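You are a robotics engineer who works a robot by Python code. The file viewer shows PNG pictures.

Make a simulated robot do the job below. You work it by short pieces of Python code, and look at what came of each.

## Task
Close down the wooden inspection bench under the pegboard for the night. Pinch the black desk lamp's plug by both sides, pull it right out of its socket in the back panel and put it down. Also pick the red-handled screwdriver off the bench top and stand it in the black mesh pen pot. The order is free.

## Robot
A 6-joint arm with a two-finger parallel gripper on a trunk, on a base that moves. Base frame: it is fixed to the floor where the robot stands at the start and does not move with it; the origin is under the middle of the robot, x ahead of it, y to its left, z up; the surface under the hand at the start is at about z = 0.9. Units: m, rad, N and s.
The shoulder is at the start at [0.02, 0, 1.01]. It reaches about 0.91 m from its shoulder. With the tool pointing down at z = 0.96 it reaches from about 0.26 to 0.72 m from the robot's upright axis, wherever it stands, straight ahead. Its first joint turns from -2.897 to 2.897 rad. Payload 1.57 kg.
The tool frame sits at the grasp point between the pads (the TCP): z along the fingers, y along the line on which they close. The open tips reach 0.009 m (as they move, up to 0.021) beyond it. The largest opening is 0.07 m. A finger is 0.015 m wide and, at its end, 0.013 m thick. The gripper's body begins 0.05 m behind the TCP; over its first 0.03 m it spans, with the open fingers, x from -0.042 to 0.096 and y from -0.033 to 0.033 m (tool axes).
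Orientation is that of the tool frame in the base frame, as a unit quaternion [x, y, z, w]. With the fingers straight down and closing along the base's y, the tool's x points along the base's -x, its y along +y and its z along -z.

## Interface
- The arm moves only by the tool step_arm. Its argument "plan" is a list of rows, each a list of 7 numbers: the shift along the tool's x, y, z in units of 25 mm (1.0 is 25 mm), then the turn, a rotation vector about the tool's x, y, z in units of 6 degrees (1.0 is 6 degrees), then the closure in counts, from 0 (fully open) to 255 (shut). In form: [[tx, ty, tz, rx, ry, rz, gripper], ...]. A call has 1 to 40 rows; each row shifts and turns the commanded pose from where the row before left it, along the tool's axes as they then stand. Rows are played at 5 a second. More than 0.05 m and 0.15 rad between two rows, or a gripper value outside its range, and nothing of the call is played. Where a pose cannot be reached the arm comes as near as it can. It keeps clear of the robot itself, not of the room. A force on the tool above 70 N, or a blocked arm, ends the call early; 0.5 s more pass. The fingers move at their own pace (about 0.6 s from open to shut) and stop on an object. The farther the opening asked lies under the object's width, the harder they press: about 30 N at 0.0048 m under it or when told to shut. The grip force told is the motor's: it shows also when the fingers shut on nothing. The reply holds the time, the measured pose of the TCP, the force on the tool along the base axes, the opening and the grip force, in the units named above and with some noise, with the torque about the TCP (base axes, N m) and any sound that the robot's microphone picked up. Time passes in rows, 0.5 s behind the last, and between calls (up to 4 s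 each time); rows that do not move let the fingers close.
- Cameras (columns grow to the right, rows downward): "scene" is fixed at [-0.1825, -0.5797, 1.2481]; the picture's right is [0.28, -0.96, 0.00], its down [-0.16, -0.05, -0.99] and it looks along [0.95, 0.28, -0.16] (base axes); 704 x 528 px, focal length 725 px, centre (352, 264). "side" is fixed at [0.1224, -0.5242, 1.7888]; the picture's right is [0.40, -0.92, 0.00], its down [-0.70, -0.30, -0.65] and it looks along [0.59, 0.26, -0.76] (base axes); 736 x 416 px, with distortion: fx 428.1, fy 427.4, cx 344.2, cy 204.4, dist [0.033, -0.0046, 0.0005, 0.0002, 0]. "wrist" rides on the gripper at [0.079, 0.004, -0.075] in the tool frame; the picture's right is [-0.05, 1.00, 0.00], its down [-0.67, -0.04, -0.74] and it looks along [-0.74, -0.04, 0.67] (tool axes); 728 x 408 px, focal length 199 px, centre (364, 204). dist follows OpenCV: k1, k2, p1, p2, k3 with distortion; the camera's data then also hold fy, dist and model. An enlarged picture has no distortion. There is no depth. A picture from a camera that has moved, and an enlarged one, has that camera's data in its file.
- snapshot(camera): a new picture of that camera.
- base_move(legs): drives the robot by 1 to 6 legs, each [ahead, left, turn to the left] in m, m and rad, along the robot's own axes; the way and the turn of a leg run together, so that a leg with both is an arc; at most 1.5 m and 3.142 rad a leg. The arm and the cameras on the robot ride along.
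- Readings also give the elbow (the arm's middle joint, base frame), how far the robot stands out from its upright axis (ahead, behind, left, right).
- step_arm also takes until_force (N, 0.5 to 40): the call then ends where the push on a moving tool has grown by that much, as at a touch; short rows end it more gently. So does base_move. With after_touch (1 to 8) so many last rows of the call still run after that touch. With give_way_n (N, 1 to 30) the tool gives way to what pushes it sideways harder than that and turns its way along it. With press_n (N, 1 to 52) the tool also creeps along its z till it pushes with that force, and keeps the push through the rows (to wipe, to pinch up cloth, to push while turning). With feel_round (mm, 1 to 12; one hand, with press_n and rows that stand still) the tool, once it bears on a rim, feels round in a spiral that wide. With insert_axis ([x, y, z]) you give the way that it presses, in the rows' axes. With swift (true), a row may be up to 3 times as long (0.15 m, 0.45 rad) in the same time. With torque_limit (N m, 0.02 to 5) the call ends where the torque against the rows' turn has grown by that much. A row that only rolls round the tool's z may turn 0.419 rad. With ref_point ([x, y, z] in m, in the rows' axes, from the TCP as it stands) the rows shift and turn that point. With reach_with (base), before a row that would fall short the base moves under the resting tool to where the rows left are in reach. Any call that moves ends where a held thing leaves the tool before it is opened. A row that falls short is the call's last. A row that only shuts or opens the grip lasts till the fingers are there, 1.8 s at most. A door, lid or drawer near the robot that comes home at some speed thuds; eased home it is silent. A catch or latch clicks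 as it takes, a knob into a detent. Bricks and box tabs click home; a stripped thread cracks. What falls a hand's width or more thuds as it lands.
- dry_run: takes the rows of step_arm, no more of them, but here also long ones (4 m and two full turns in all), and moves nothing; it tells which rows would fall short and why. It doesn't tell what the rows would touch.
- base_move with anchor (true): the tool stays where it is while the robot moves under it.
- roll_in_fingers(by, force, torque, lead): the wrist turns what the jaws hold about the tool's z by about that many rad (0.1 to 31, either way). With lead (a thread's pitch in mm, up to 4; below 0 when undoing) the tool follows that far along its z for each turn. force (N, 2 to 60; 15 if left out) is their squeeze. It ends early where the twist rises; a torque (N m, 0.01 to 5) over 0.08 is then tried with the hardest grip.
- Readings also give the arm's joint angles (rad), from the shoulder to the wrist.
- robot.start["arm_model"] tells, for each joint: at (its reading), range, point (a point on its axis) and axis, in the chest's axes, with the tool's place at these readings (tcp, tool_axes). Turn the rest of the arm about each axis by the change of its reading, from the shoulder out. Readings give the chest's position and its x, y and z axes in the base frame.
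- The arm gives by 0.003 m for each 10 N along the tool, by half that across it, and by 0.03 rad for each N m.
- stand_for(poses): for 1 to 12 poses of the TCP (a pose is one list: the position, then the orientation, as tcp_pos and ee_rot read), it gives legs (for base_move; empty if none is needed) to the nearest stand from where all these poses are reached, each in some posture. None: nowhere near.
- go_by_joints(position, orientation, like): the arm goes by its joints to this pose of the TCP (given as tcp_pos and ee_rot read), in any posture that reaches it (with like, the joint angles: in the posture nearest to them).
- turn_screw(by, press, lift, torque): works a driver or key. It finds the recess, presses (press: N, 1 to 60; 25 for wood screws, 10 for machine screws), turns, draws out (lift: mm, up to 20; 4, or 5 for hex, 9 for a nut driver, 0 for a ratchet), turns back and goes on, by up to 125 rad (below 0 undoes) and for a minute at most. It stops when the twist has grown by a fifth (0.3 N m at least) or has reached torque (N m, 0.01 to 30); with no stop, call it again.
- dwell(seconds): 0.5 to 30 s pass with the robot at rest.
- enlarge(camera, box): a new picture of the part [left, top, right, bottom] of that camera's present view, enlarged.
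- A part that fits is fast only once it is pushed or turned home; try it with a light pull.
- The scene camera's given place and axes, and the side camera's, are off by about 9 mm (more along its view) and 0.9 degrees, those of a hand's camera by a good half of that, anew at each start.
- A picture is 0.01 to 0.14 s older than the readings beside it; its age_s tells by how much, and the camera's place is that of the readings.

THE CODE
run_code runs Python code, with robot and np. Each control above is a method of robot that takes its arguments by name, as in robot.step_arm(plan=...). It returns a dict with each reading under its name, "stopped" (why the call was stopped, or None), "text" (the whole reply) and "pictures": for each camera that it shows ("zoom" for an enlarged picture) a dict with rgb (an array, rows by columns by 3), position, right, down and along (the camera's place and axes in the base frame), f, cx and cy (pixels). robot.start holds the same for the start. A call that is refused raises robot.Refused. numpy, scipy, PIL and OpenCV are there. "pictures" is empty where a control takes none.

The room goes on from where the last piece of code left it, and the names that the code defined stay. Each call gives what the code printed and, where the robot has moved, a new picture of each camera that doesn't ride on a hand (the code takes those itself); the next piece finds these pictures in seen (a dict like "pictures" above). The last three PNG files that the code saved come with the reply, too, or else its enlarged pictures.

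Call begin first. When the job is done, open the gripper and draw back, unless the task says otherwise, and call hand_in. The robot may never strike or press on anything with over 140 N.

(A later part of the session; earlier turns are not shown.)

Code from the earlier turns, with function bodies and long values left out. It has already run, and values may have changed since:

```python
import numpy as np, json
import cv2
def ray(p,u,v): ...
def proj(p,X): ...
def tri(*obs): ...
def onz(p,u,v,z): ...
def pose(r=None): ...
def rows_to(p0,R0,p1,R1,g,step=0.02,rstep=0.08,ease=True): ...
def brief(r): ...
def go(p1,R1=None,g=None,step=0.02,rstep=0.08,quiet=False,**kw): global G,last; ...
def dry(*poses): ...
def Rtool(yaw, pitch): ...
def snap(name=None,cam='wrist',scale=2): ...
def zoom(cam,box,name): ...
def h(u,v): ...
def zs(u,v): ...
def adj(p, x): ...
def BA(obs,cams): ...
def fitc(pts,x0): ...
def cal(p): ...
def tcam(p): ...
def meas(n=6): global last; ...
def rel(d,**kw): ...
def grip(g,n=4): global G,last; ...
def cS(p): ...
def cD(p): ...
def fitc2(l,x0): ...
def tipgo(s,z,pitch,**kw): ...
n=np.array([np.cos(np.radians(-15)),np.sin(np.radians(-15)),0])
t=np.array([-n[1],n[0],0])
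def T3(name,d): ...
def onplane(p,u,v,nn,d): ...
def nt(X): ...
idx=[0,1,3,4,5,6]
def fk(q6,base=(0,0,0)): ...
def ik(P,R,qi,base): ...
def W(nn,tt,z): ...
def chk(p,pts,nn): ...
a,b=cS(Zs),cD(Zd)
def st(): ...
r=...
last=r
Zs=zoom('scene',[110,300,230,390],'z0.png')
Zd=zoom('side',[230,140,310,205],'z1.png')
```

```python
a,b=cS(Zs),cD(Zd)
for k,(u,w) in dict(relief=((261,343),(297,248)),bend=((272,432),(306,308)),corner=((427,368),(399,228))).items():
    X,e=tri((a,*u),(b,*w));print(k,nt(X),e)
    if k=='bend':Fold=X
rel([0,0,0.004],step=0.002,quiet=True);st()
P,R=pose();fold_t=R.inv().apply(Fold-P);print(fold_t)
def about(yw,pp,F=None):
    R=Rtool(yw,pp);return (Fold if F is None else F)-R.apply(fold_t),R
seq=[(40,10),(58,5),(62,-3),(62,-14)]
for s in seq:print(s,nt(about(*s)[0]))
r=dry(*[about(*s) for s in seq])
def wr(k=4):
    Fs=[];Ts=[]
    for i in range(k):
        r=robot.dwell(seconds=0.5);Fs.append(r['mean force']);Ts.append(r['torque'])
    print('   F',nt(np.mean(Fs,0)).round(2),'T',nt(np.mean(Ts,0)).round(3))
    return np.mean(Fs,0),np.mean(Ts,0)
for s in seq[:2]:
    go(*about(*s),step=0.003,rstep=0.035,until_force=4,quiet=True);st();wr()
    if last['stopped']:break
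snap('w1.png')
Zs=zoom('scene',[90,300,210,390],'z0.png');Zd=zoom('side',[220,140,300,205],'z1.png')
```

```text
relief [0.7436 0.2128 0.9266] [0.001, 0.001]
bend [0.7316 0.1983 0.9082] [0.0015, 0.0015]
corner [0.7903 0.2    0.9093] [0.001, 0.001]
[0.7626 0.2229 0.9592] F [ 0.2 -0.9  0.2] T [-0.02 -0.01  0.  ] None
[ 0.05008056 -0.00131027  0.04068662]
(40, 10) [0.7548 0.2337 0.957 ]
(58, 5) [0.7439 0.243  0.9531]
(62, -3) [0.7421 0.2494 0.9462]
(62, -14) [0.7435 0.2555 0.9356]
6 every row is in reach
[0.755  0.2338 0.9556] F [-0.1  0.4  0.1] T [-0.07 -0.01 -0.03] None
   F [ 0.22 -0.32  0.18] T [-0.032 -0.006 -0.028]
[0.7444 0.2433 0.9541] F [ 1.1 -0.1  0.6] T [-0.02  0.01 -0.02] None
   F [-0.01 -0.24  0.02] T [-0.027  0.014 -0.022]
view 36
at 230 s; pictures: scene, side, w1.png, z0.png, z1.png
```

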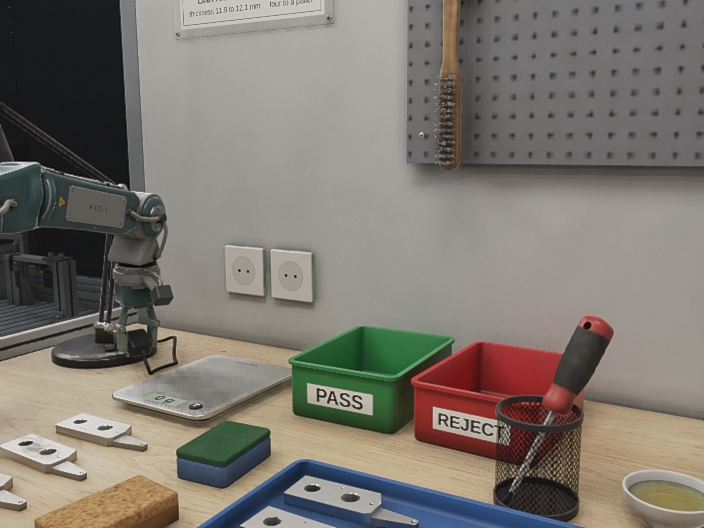

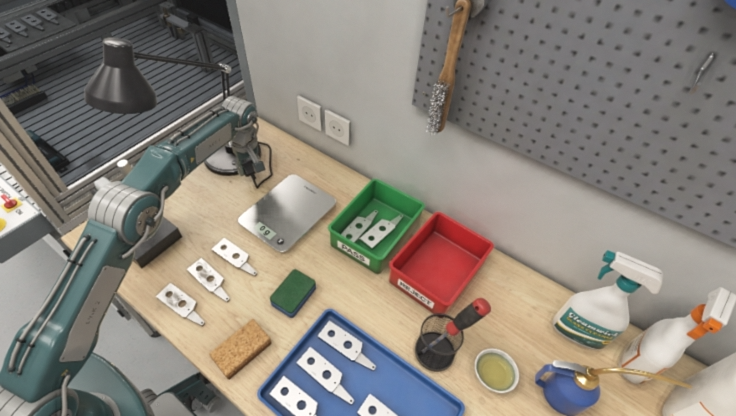

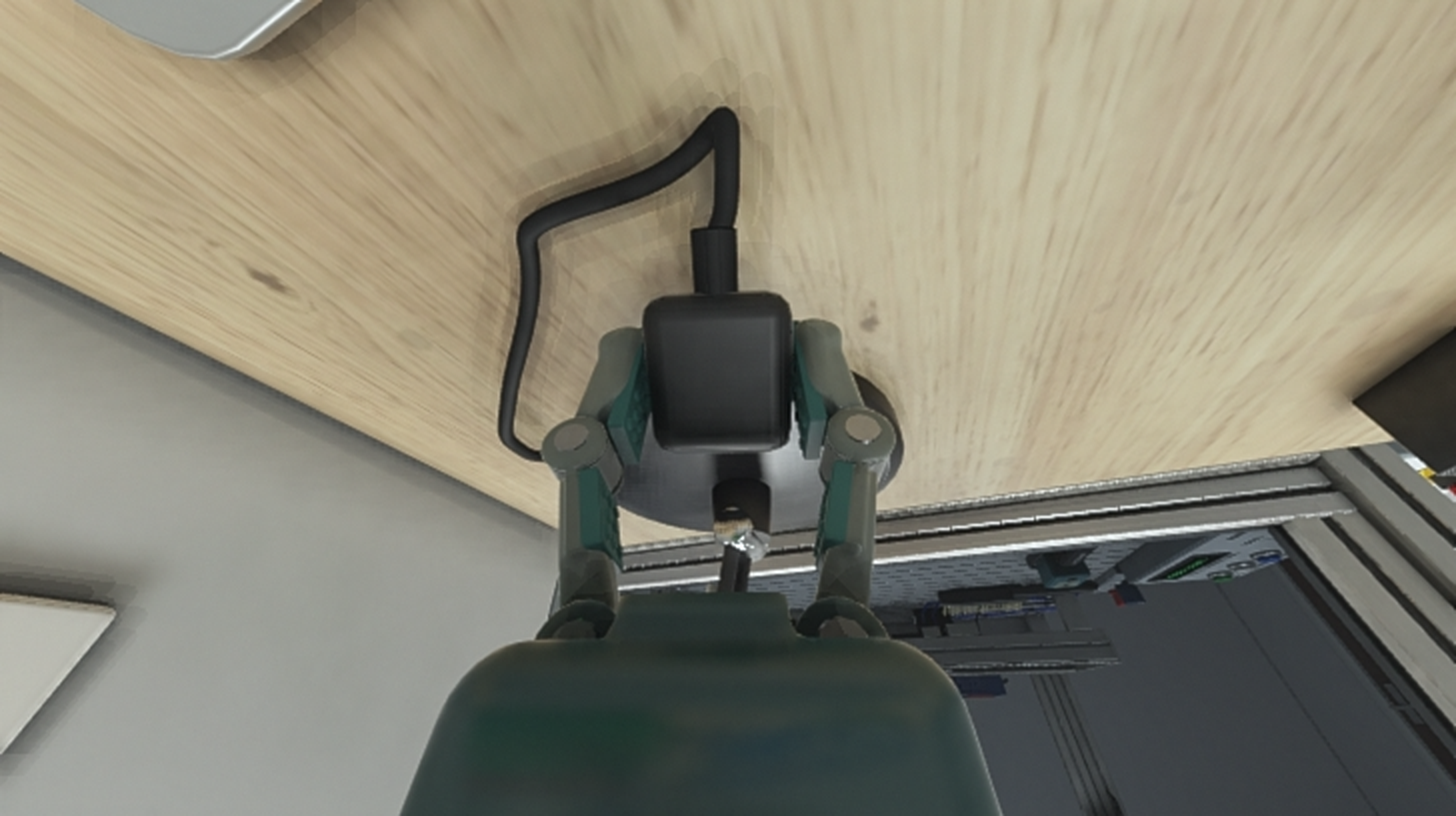

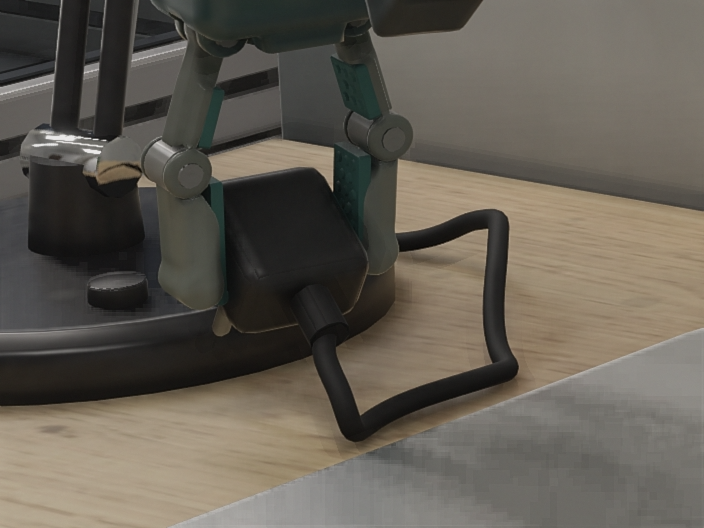

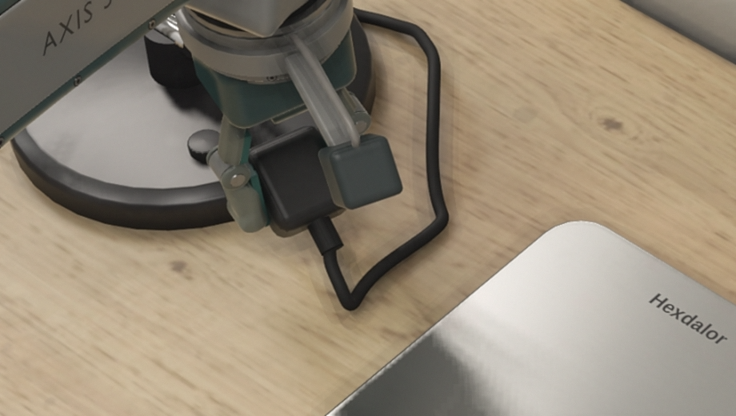

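```python
F2=Fold-0.011*n-0.013*t
go(*about(58,5,F2+[0,0,0.003]),step=0.003,rstep=0.03,until_force=4,quiet=True);st();wr()
if not last['stopped']:
    go(*about(58,-7,F2+[0,0,0.001]),step=0.002,rstep=0.025,until_force=3,quiet=True);st();wr()
B=list(np.array(last['chest position'][:2]))+[np.radians(-15)]
print('joints',nt(fk(np.array(last['joint angles'])[idx],B)[2][4]))
snap('w1.png')
Zs=zoom('scene',[90,300,210,390],'z0.png');Zd=zoom('side',[170,60,310,205],'z1.png')
```

```text
[0.7313 0.2308 0.9554] F [ 1.8  0.6 -0.3] T [-0.   -0.03 -0.02] None
   F [ 0.81  0.18 -0.02] T [ 0.018 -0.018  0.008]
[0.7366 0.2389 0.9444] F [-0.3  1.4  2.8] T [-0.02  0.03 -0.03] None
   F [-0.27  1.21  2.82] T [-0.042  0.012 -0.015]
joints [0.7418 0.2599 1.1361]
view 37
at 240 s; pictures: scene, side, w1.png, z0.png, z1.png
```

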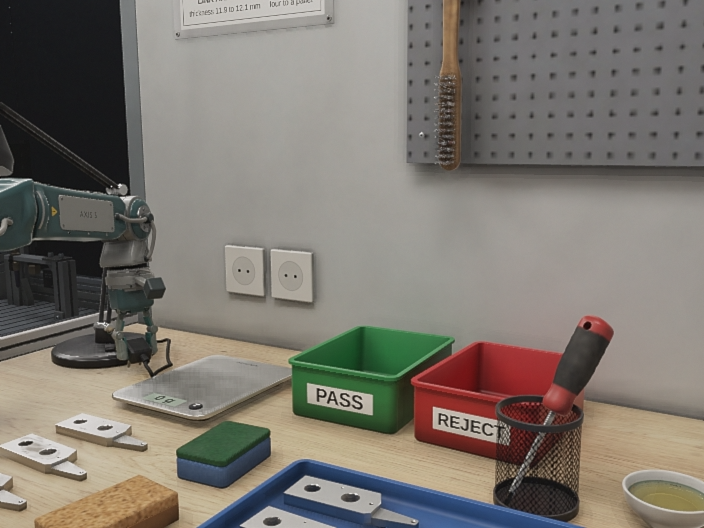

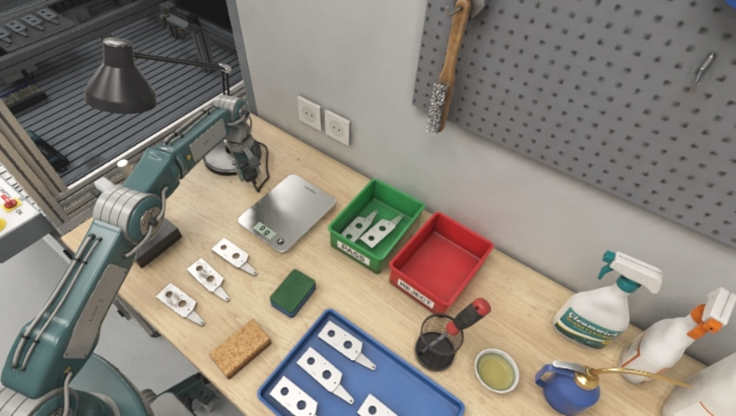

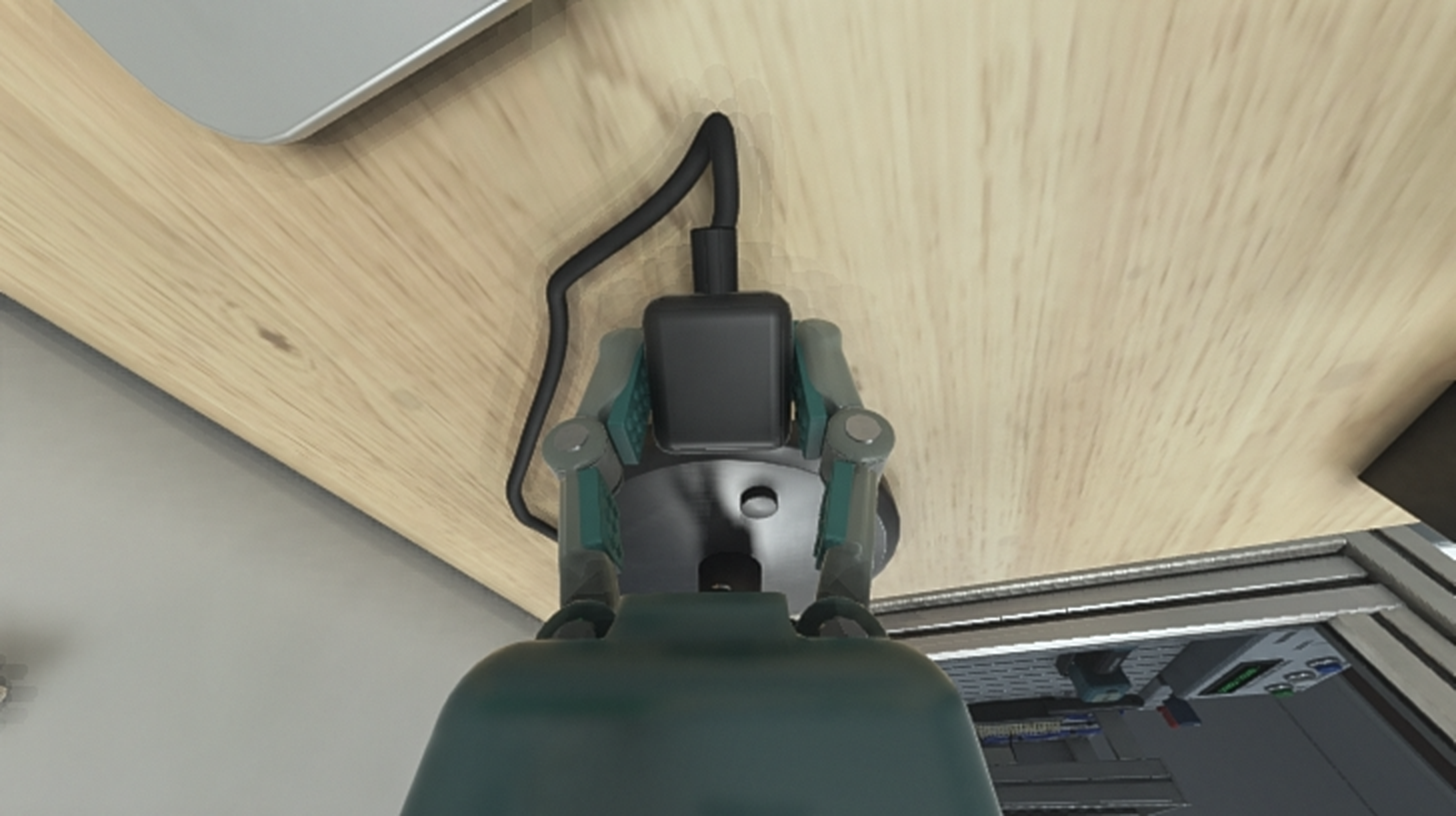

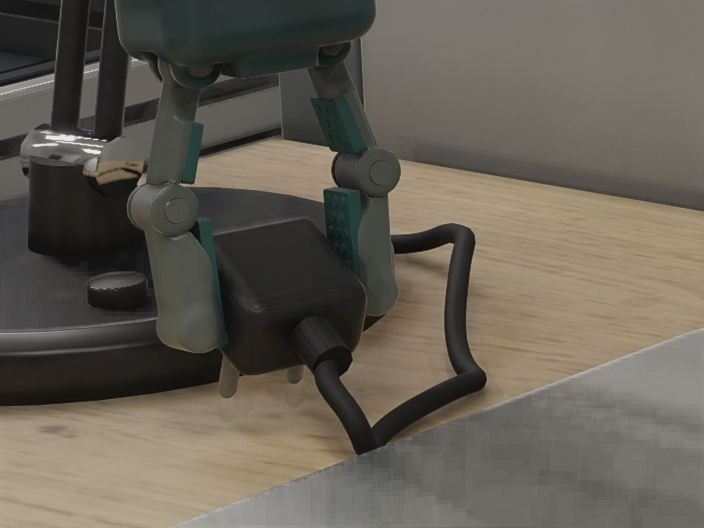

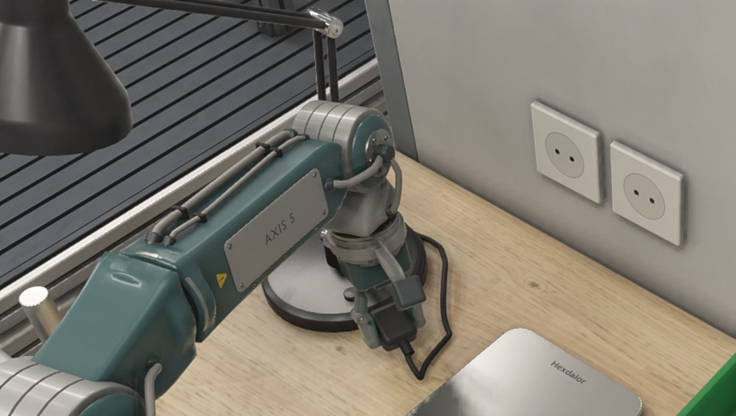

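```python
go(*about(58,-13,F2+[0,0,0.004]-0.002*n-0.002*t),step=0.0015,rstep=0.015,until_force=3,quiet=True);st();wr()
print('wrist',nt(fk(np.array(last['joint angles'])[idx],B)[2][4]))
snap('w1.png')
Zs=zoom('scene',[100,315,200,390],'z0.png');Zd=zoom('side',[170,60,310,205],'z1.png')
```

```text
[0.7356 0.2383 0.9408] F [0.4 1.2 0.6] T [-0.08 -0.02  0.01] None
   F [0.76 1.27 1.2 ] T [-0.021 -0.     0.012]
wrist [0.7463 0.2789 1.1286]
view 38
at 244 s; pictures: scene, side, w1.png, z0.png, z1.png
```

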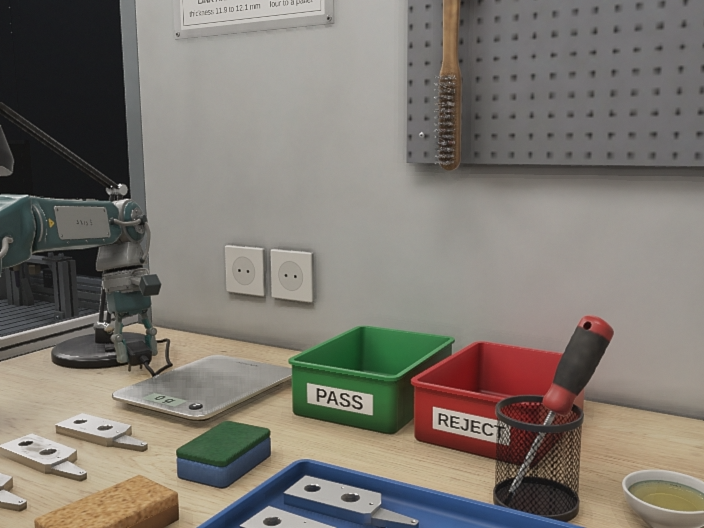

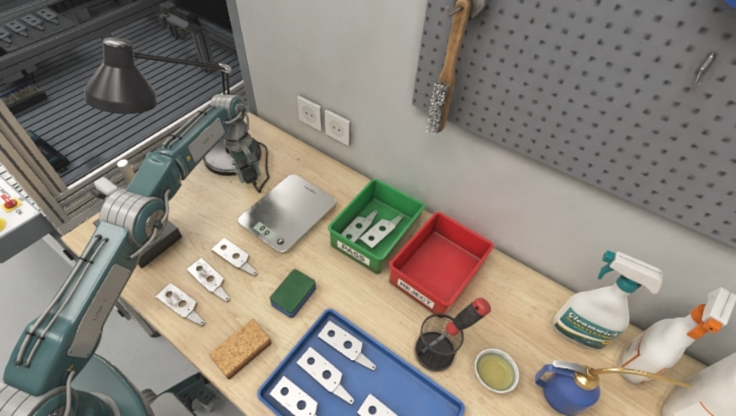

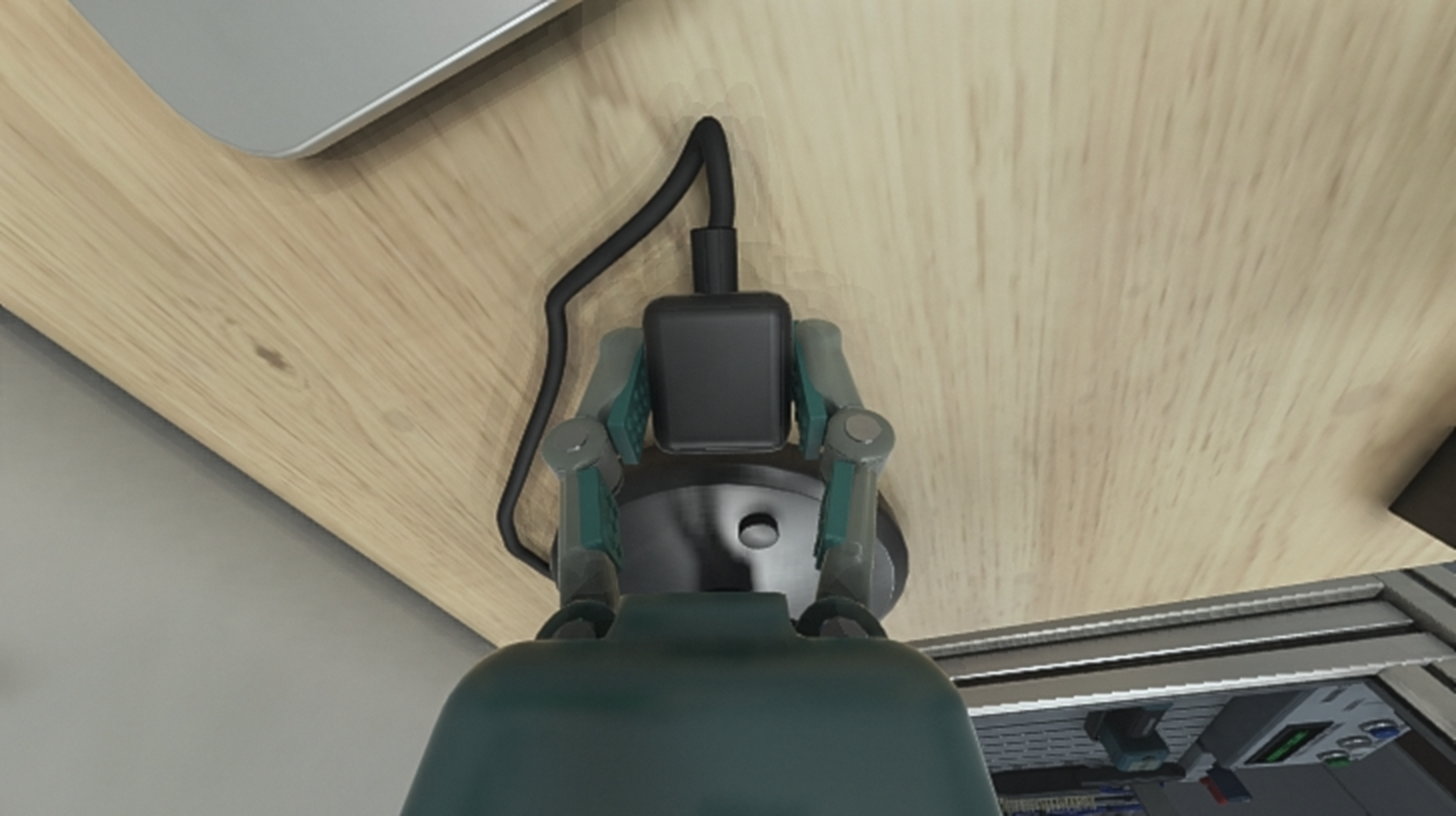

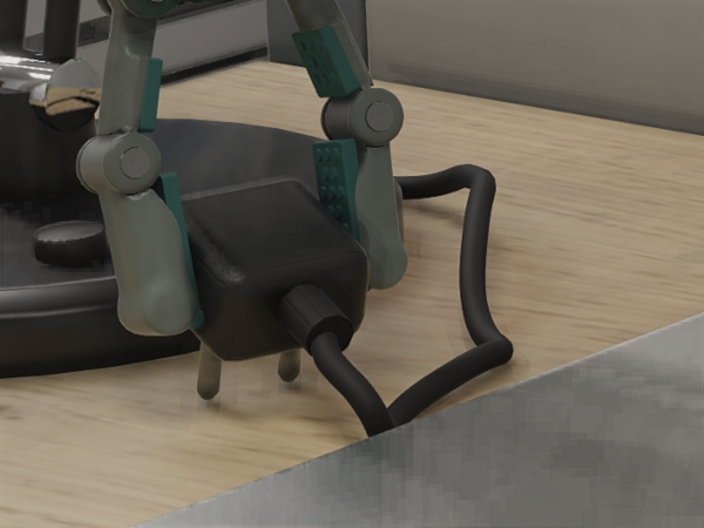

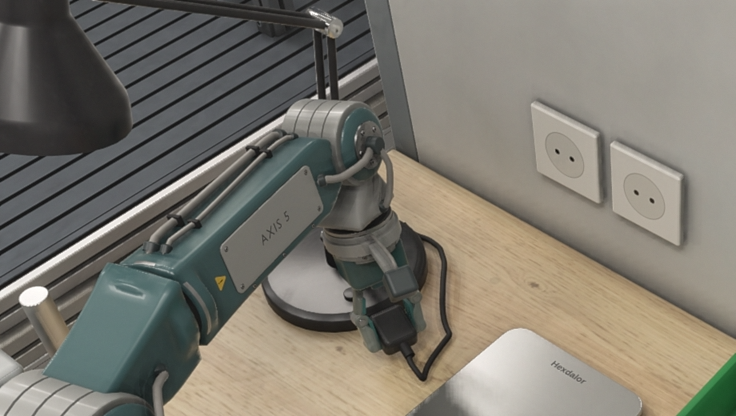

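```python
P,R=pose()
go(P+0.0012*n+0.0035*t+[0,0,-0.0015],Rtool(58,-14.5),step=0.001,rstep=0.01,quiet=True);st();F,T=wr()
for i in range(4):
    rel([0,0,-0.001],step=0.001,quiet=True);st();F,T=wr()
    if F[2]>2.2:break
Zs=zoom('scene',[100,315,200,390],'z0.png')
```

```text
[0.7363 0.24   0.9403] F [ 0.8 -0.2  1.4] T [-0.01 -0.01 -0.01] None
   F [ 1.   -0.3   2.35] T [ 0.008 -0.06   0.02 ]
[0.7362 0.24   0.9403] F [ 1.5 -0.9  4.6] T [-0.01 -0.02  0.  ] None
   F [ 1.01 -0.58  4.26] T [ 0.003 -0.069  0.015]
at 251 s; pictures: scene, side, z0.png
```

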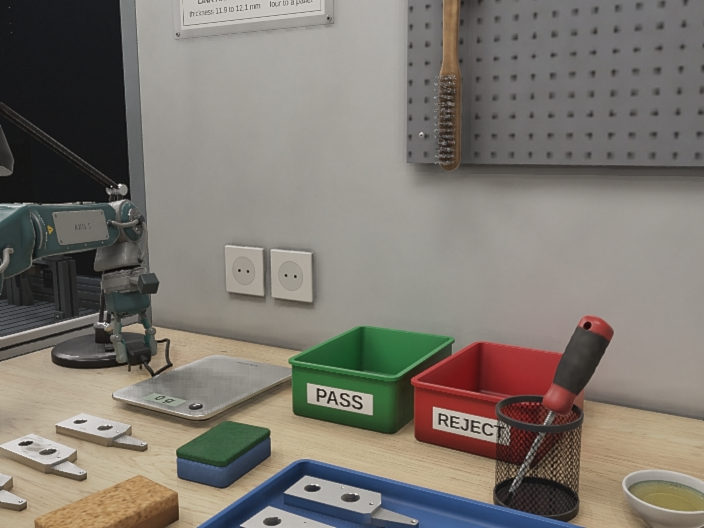

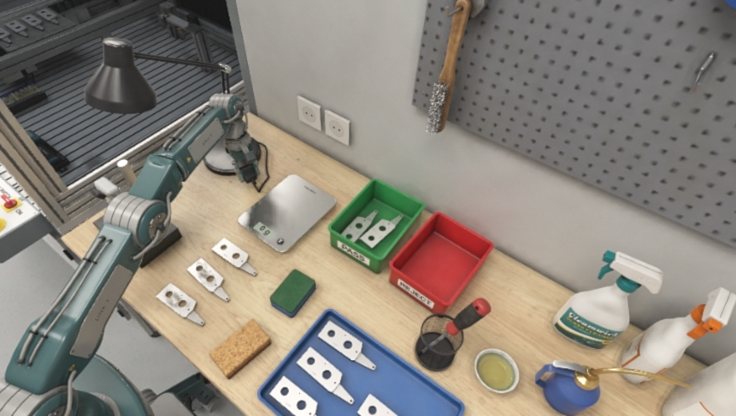

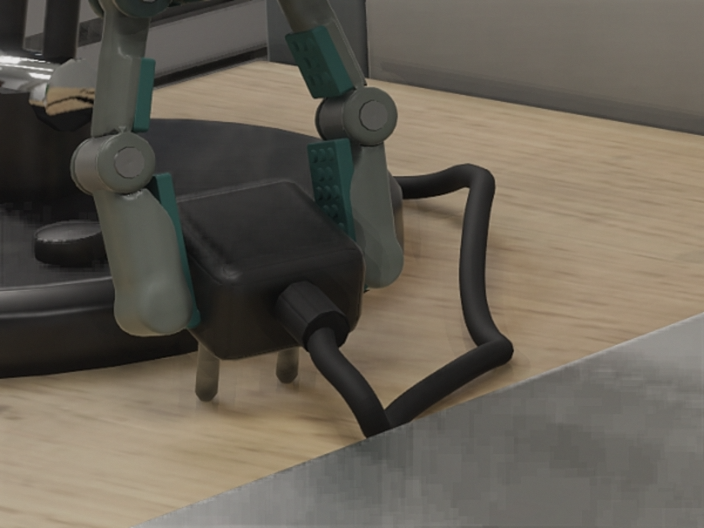

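```python
rel([0,0,0.0013],step=0.001,quiet=True);st();wr(2)
last=robot.step_arm(plan=[[0,0,0,0,0,0,g] for g in (150,138,132,128,124,120,116,112,108,104,100,100,100)]);G=100;brief(last)
Zs=zoom('scene',[100,315,200,390],'z0.png')
last=robot.step_arm(plan=[[0,0,0,0,0,0,g] for g in list(range(92,-1,-6))+[0,0,0,0]]);G=0;brief(last)
Zs=zoom('scene',[100,315,200,390],'z1.png')
snap('w1.png');
```

```text
[0.7361 0.2401 0.9403] F [ 1.3 -1.4  1.8] T [-0.01 -0.07 -0.02] None
   F [ 1.09 -0.33  2.48] T [-0.012 -0.07   0.005]
{'stopped': None, 'time_s': 255.4, 'tcp_pos': [0.773, 0.043, 0.939], 'ee_rot': [-0.48, 0.868, -0.063, -0.109], 'force': [0.2, -0.3, -0.3], 'torque': [-0.01, 0.01, 0.0], 'width': 0.0415, 'gripper_force': 0.1, 'joint angles': [-0.332, 1.175, 0.0, 0.469, -0.206, 1.641, -0.941]}
  > mean force: [0.44, -0.24, 0.88]
  > joints allow a turn about the tool's z of: [3.84, -1.92]
{'stopped': None, 'time_s': 259.6, 'tcp_pos': [0.7731, 0.0414, 0.9389], 'ee_rot': [-0.482, 0.867, -0.063, -0.111], 'force': [0.4, -0.4, 0.2], 'torque': [0.0, -0.01, -0.02], 'width': 0.0679, 'gripper_force': 0.1, 'joint angles': [-0.332, 1.176, 0.0, 0.466, -0.209, 1.644, -0.948]}
  > mean force: [0.0, -0.18, 0.25]
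  > joints allow a turn about the tool's z of: [3.84, -1.92]
view 39
at 260 s; pictures: scene, side, z0.png, z1.png, w1.png
```

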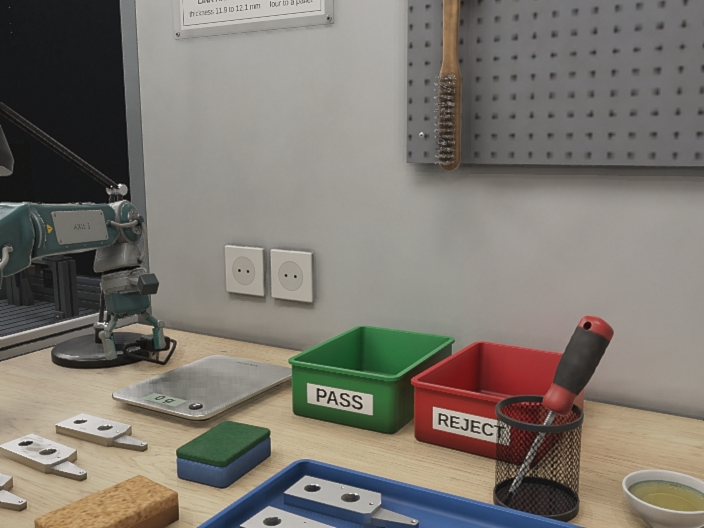

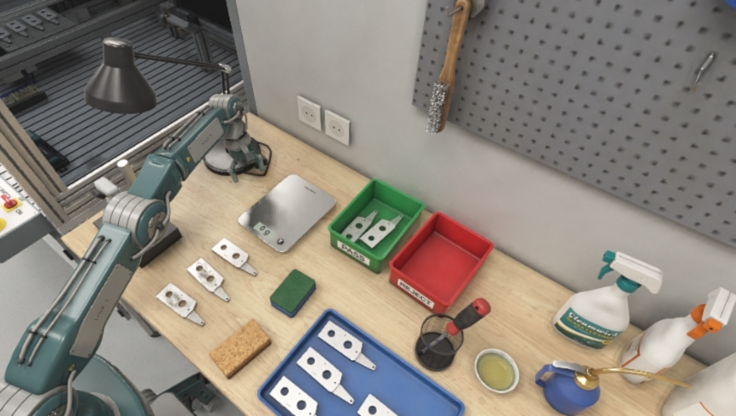

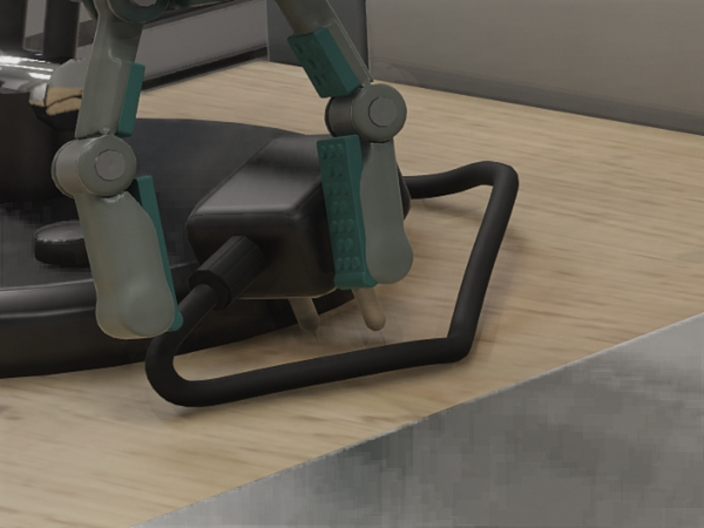

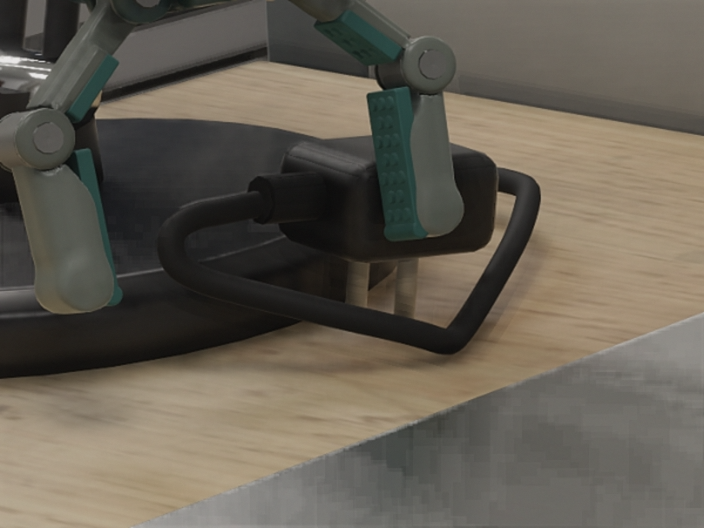

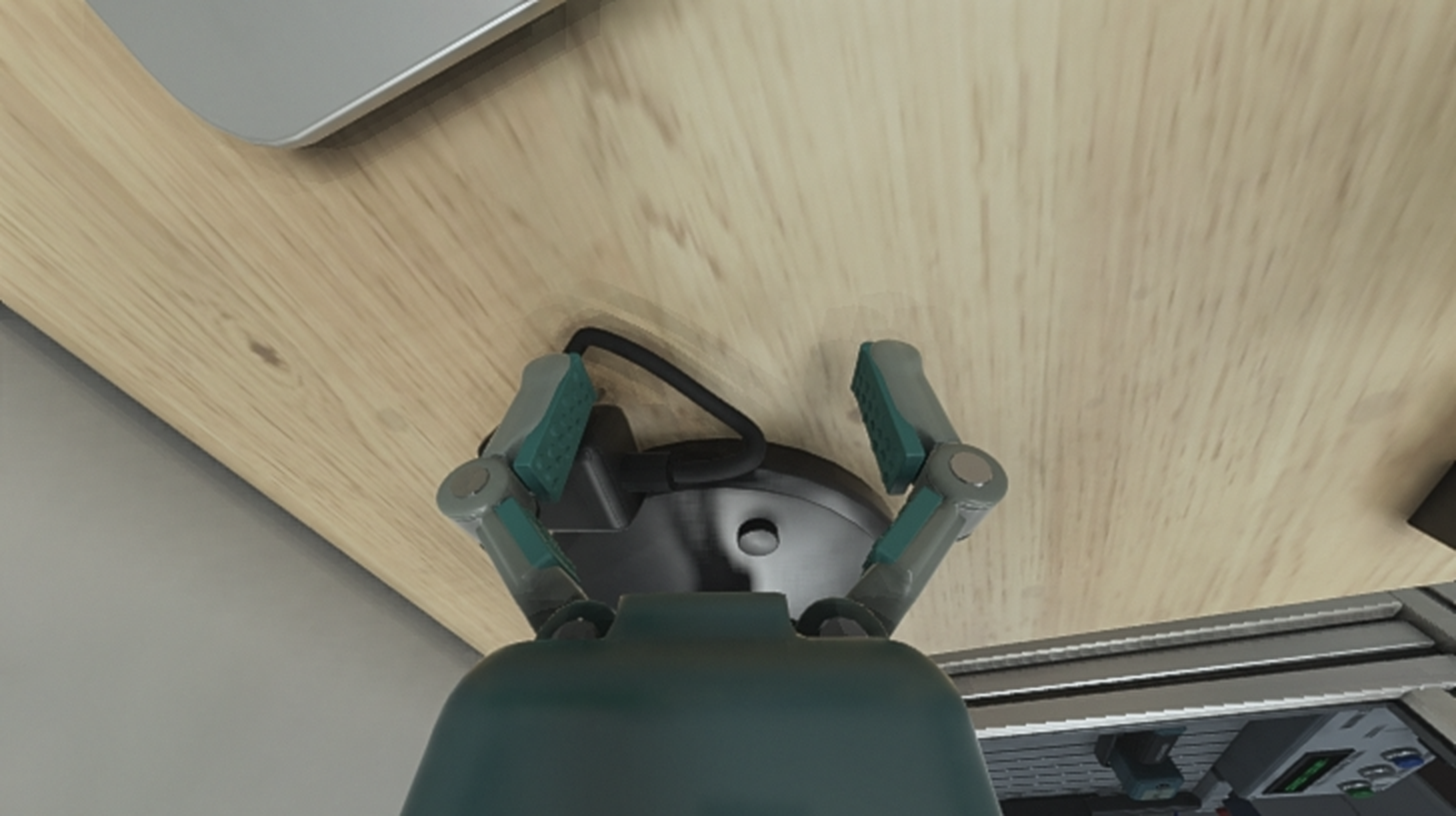

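```python
rel(-0.008*t-0.004*n+[0,0,0.012],step=0.001,until_force=3,quiet=True);st()
Zs=zoom('scene',[110,310,230,400],'z0.png')
rel(-0.012*t-0.008*n+[0,0,0.04],step=0.002,until_force=3,quiet=True);st()
r=robot.dwell(seconds=3);print([l for l in r['text'].split('\n') if 'heard' in l])
Zs=zoom('scene',[110,300,260,400],'z1.png')
snap('w1.png');
```

```text
[0.7311 0.233  0.9514] F [-0.2 -0.3 -0.7] T [ 0.01 -0.02  0.01] None
[0.7238 0.2218 0.9908] F [ 0.6 -0.5  0.8] T [-0.01  0.02  0.04] None
[]
view 40
at 272 s; pictures: scene, side, z0.png, z1.png, w1.png
```

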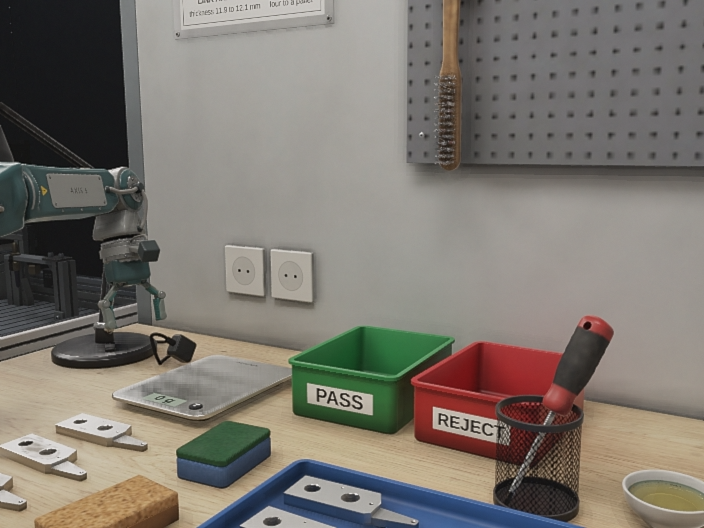

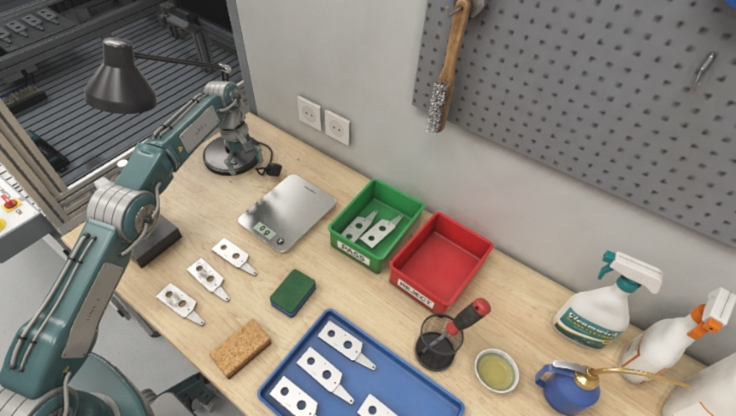

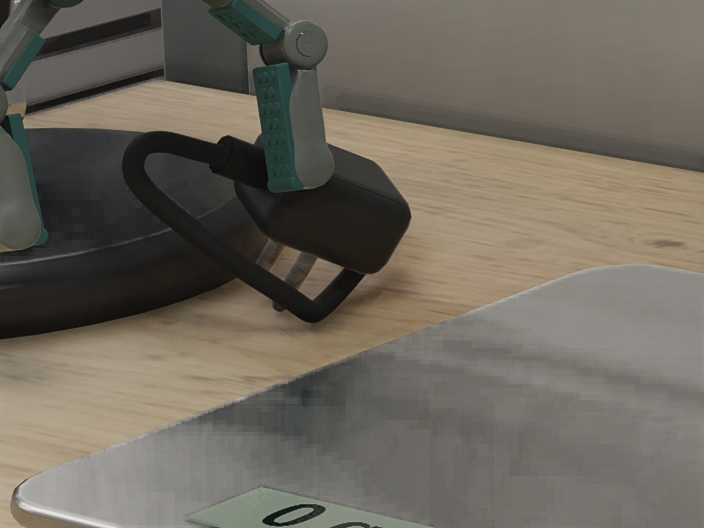

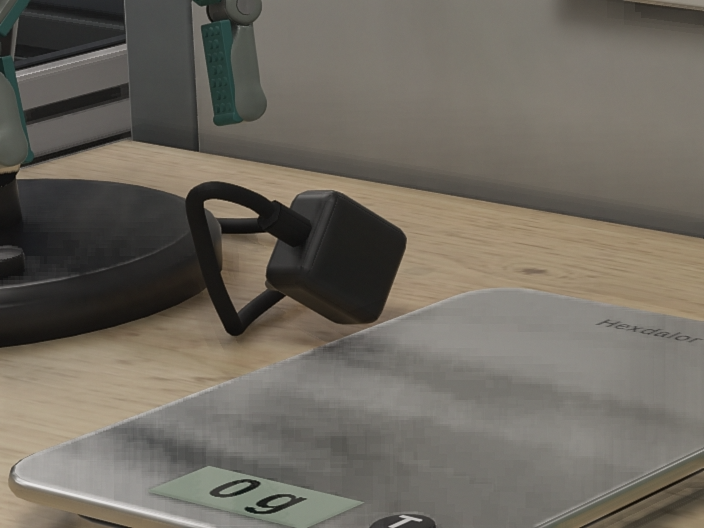

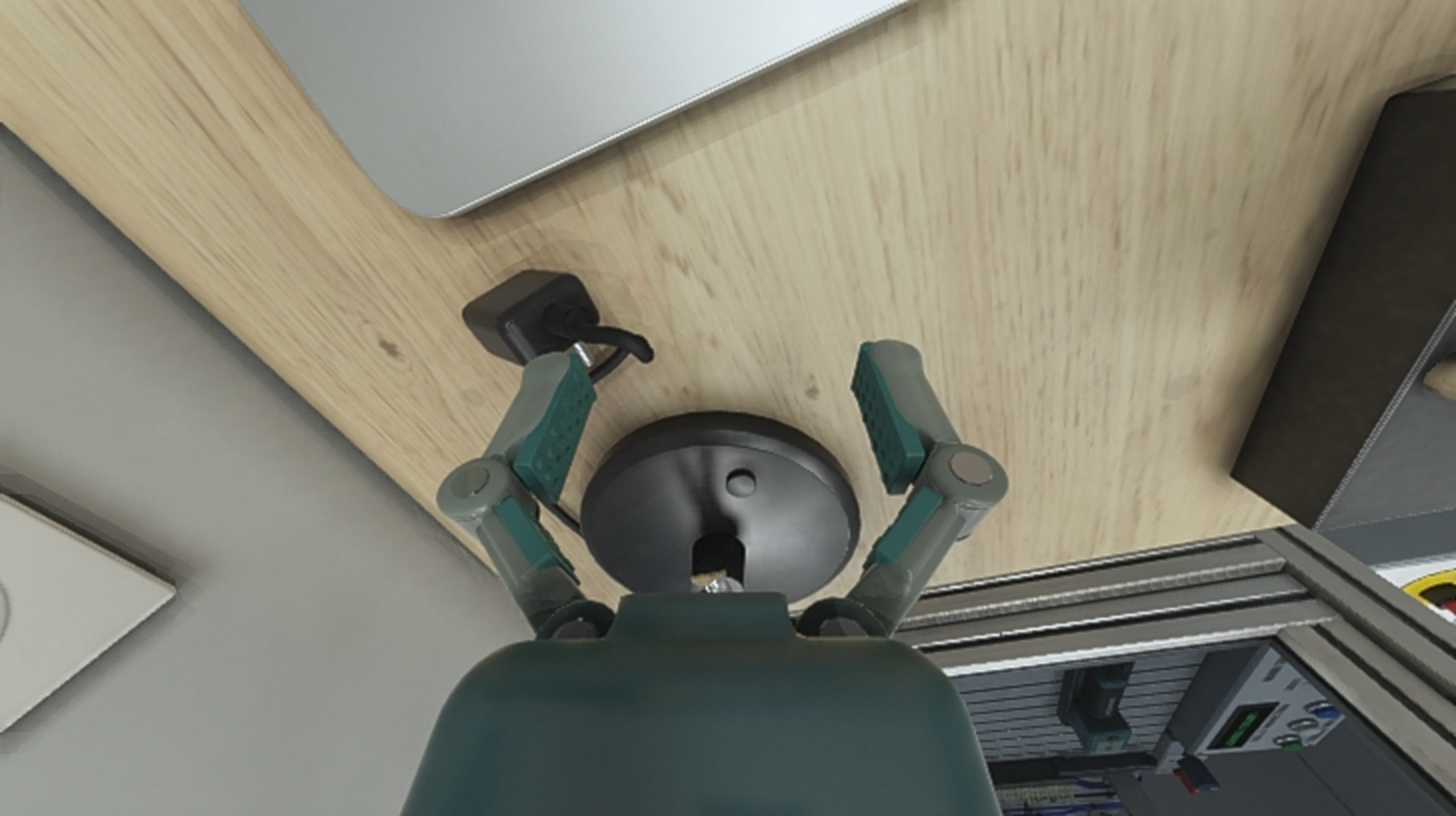

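```python
go(W(0.71,0.14,1.0),Rtool(45,0),step=0.008,rstep=0.04,quiet=True);st()
go(W(0.72,0.12,1.0),Rtool(25,12),step=0.008,rstep=0.05,quiet=True);st()
Za=zoom('scene',[135,318,215,378],None);Zd=zoom('side',[240,140,305,190],'z1.png')
r=robot.dwell(seconds=10);last=r
Zs=zoom('scene',[135,318,215,378],'z0.png')
d=np.abs(cv2.GaussianBlur(Za['rgb'],(9,9),0).astype(int)-cv2.GaussianBlur(Zs['rgb'],(9,9),0));print('diff max',d.max(),d.mean())
snap('w1.png');
```

```text
[0.7091 0.1393 0.999 ] F [ 0.3 -0.1  0.3] T [-0.02 -0.01 -0.03] None
[0.7195 0.1204 0.9988] F [-0.7 -1.   0.8] T [0.01 0.   0.02] None
diff max 29 0.30377729711891643
view 41
at 288 s; pictures: scene, side, z1.png, z0.png, w1.png
```

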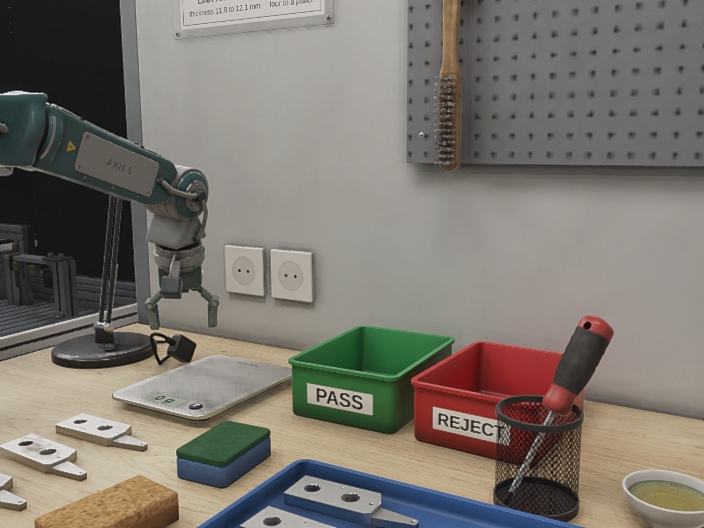

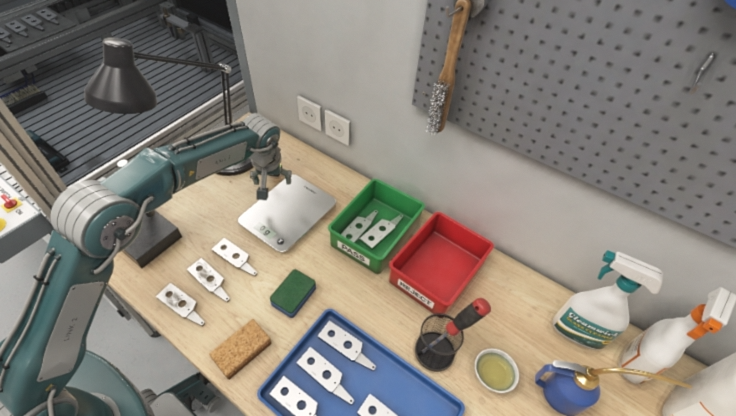

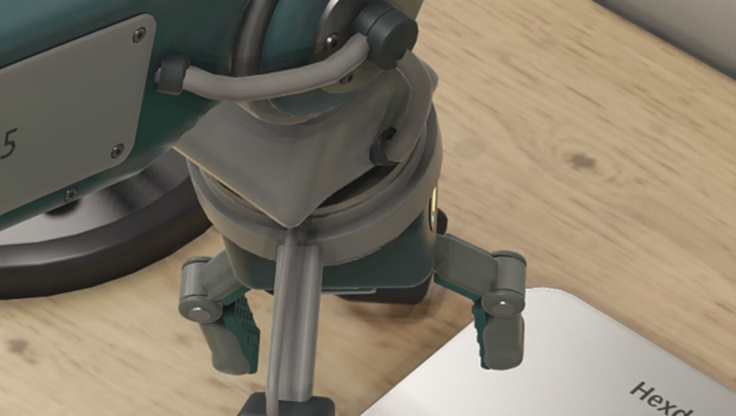

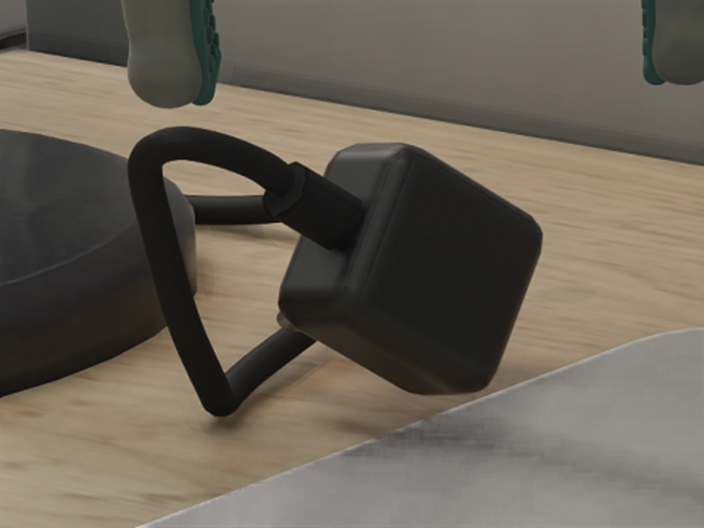

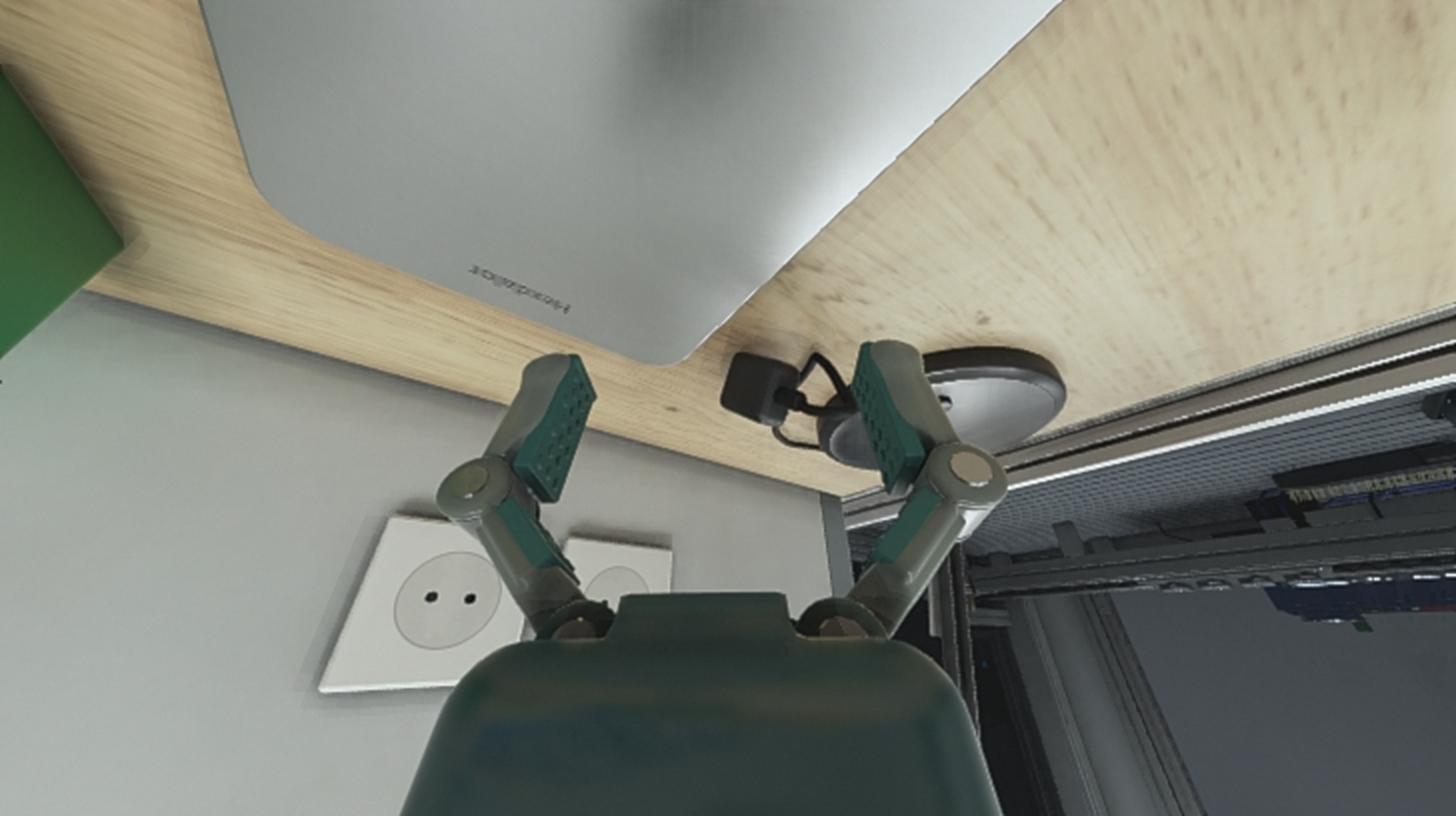

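```python
Zw=zoom('wrist',[335,160,445,230],'z2.png')
go(W(0.62,0.02,1.10),Rtool(0,15),step=0.015,rstep=0.06,quiet=True);st()
go(W(0.45,-0.08,1.22),Rtool(-15,5),step=0.02,rstep=0.06,quiet=True);st()
Zs=zoom('scene',[135,318,215,378],'z0.png');Zd=zoom('side',[235,135,305,190],'z1.png')
```

```text
[0.6176 0.0207 1.1018] F [0.4 0.2 1.8] T [-0.01  0.02  0.04] None
[ 0.4523 -0.0837  1.2194] F [ 0.4  0.3 -0.4] T [ 0.01 -0.01  0.  ] None
at 295 s; pictures: scene, side, z2.png, z0.png, z1.png
```

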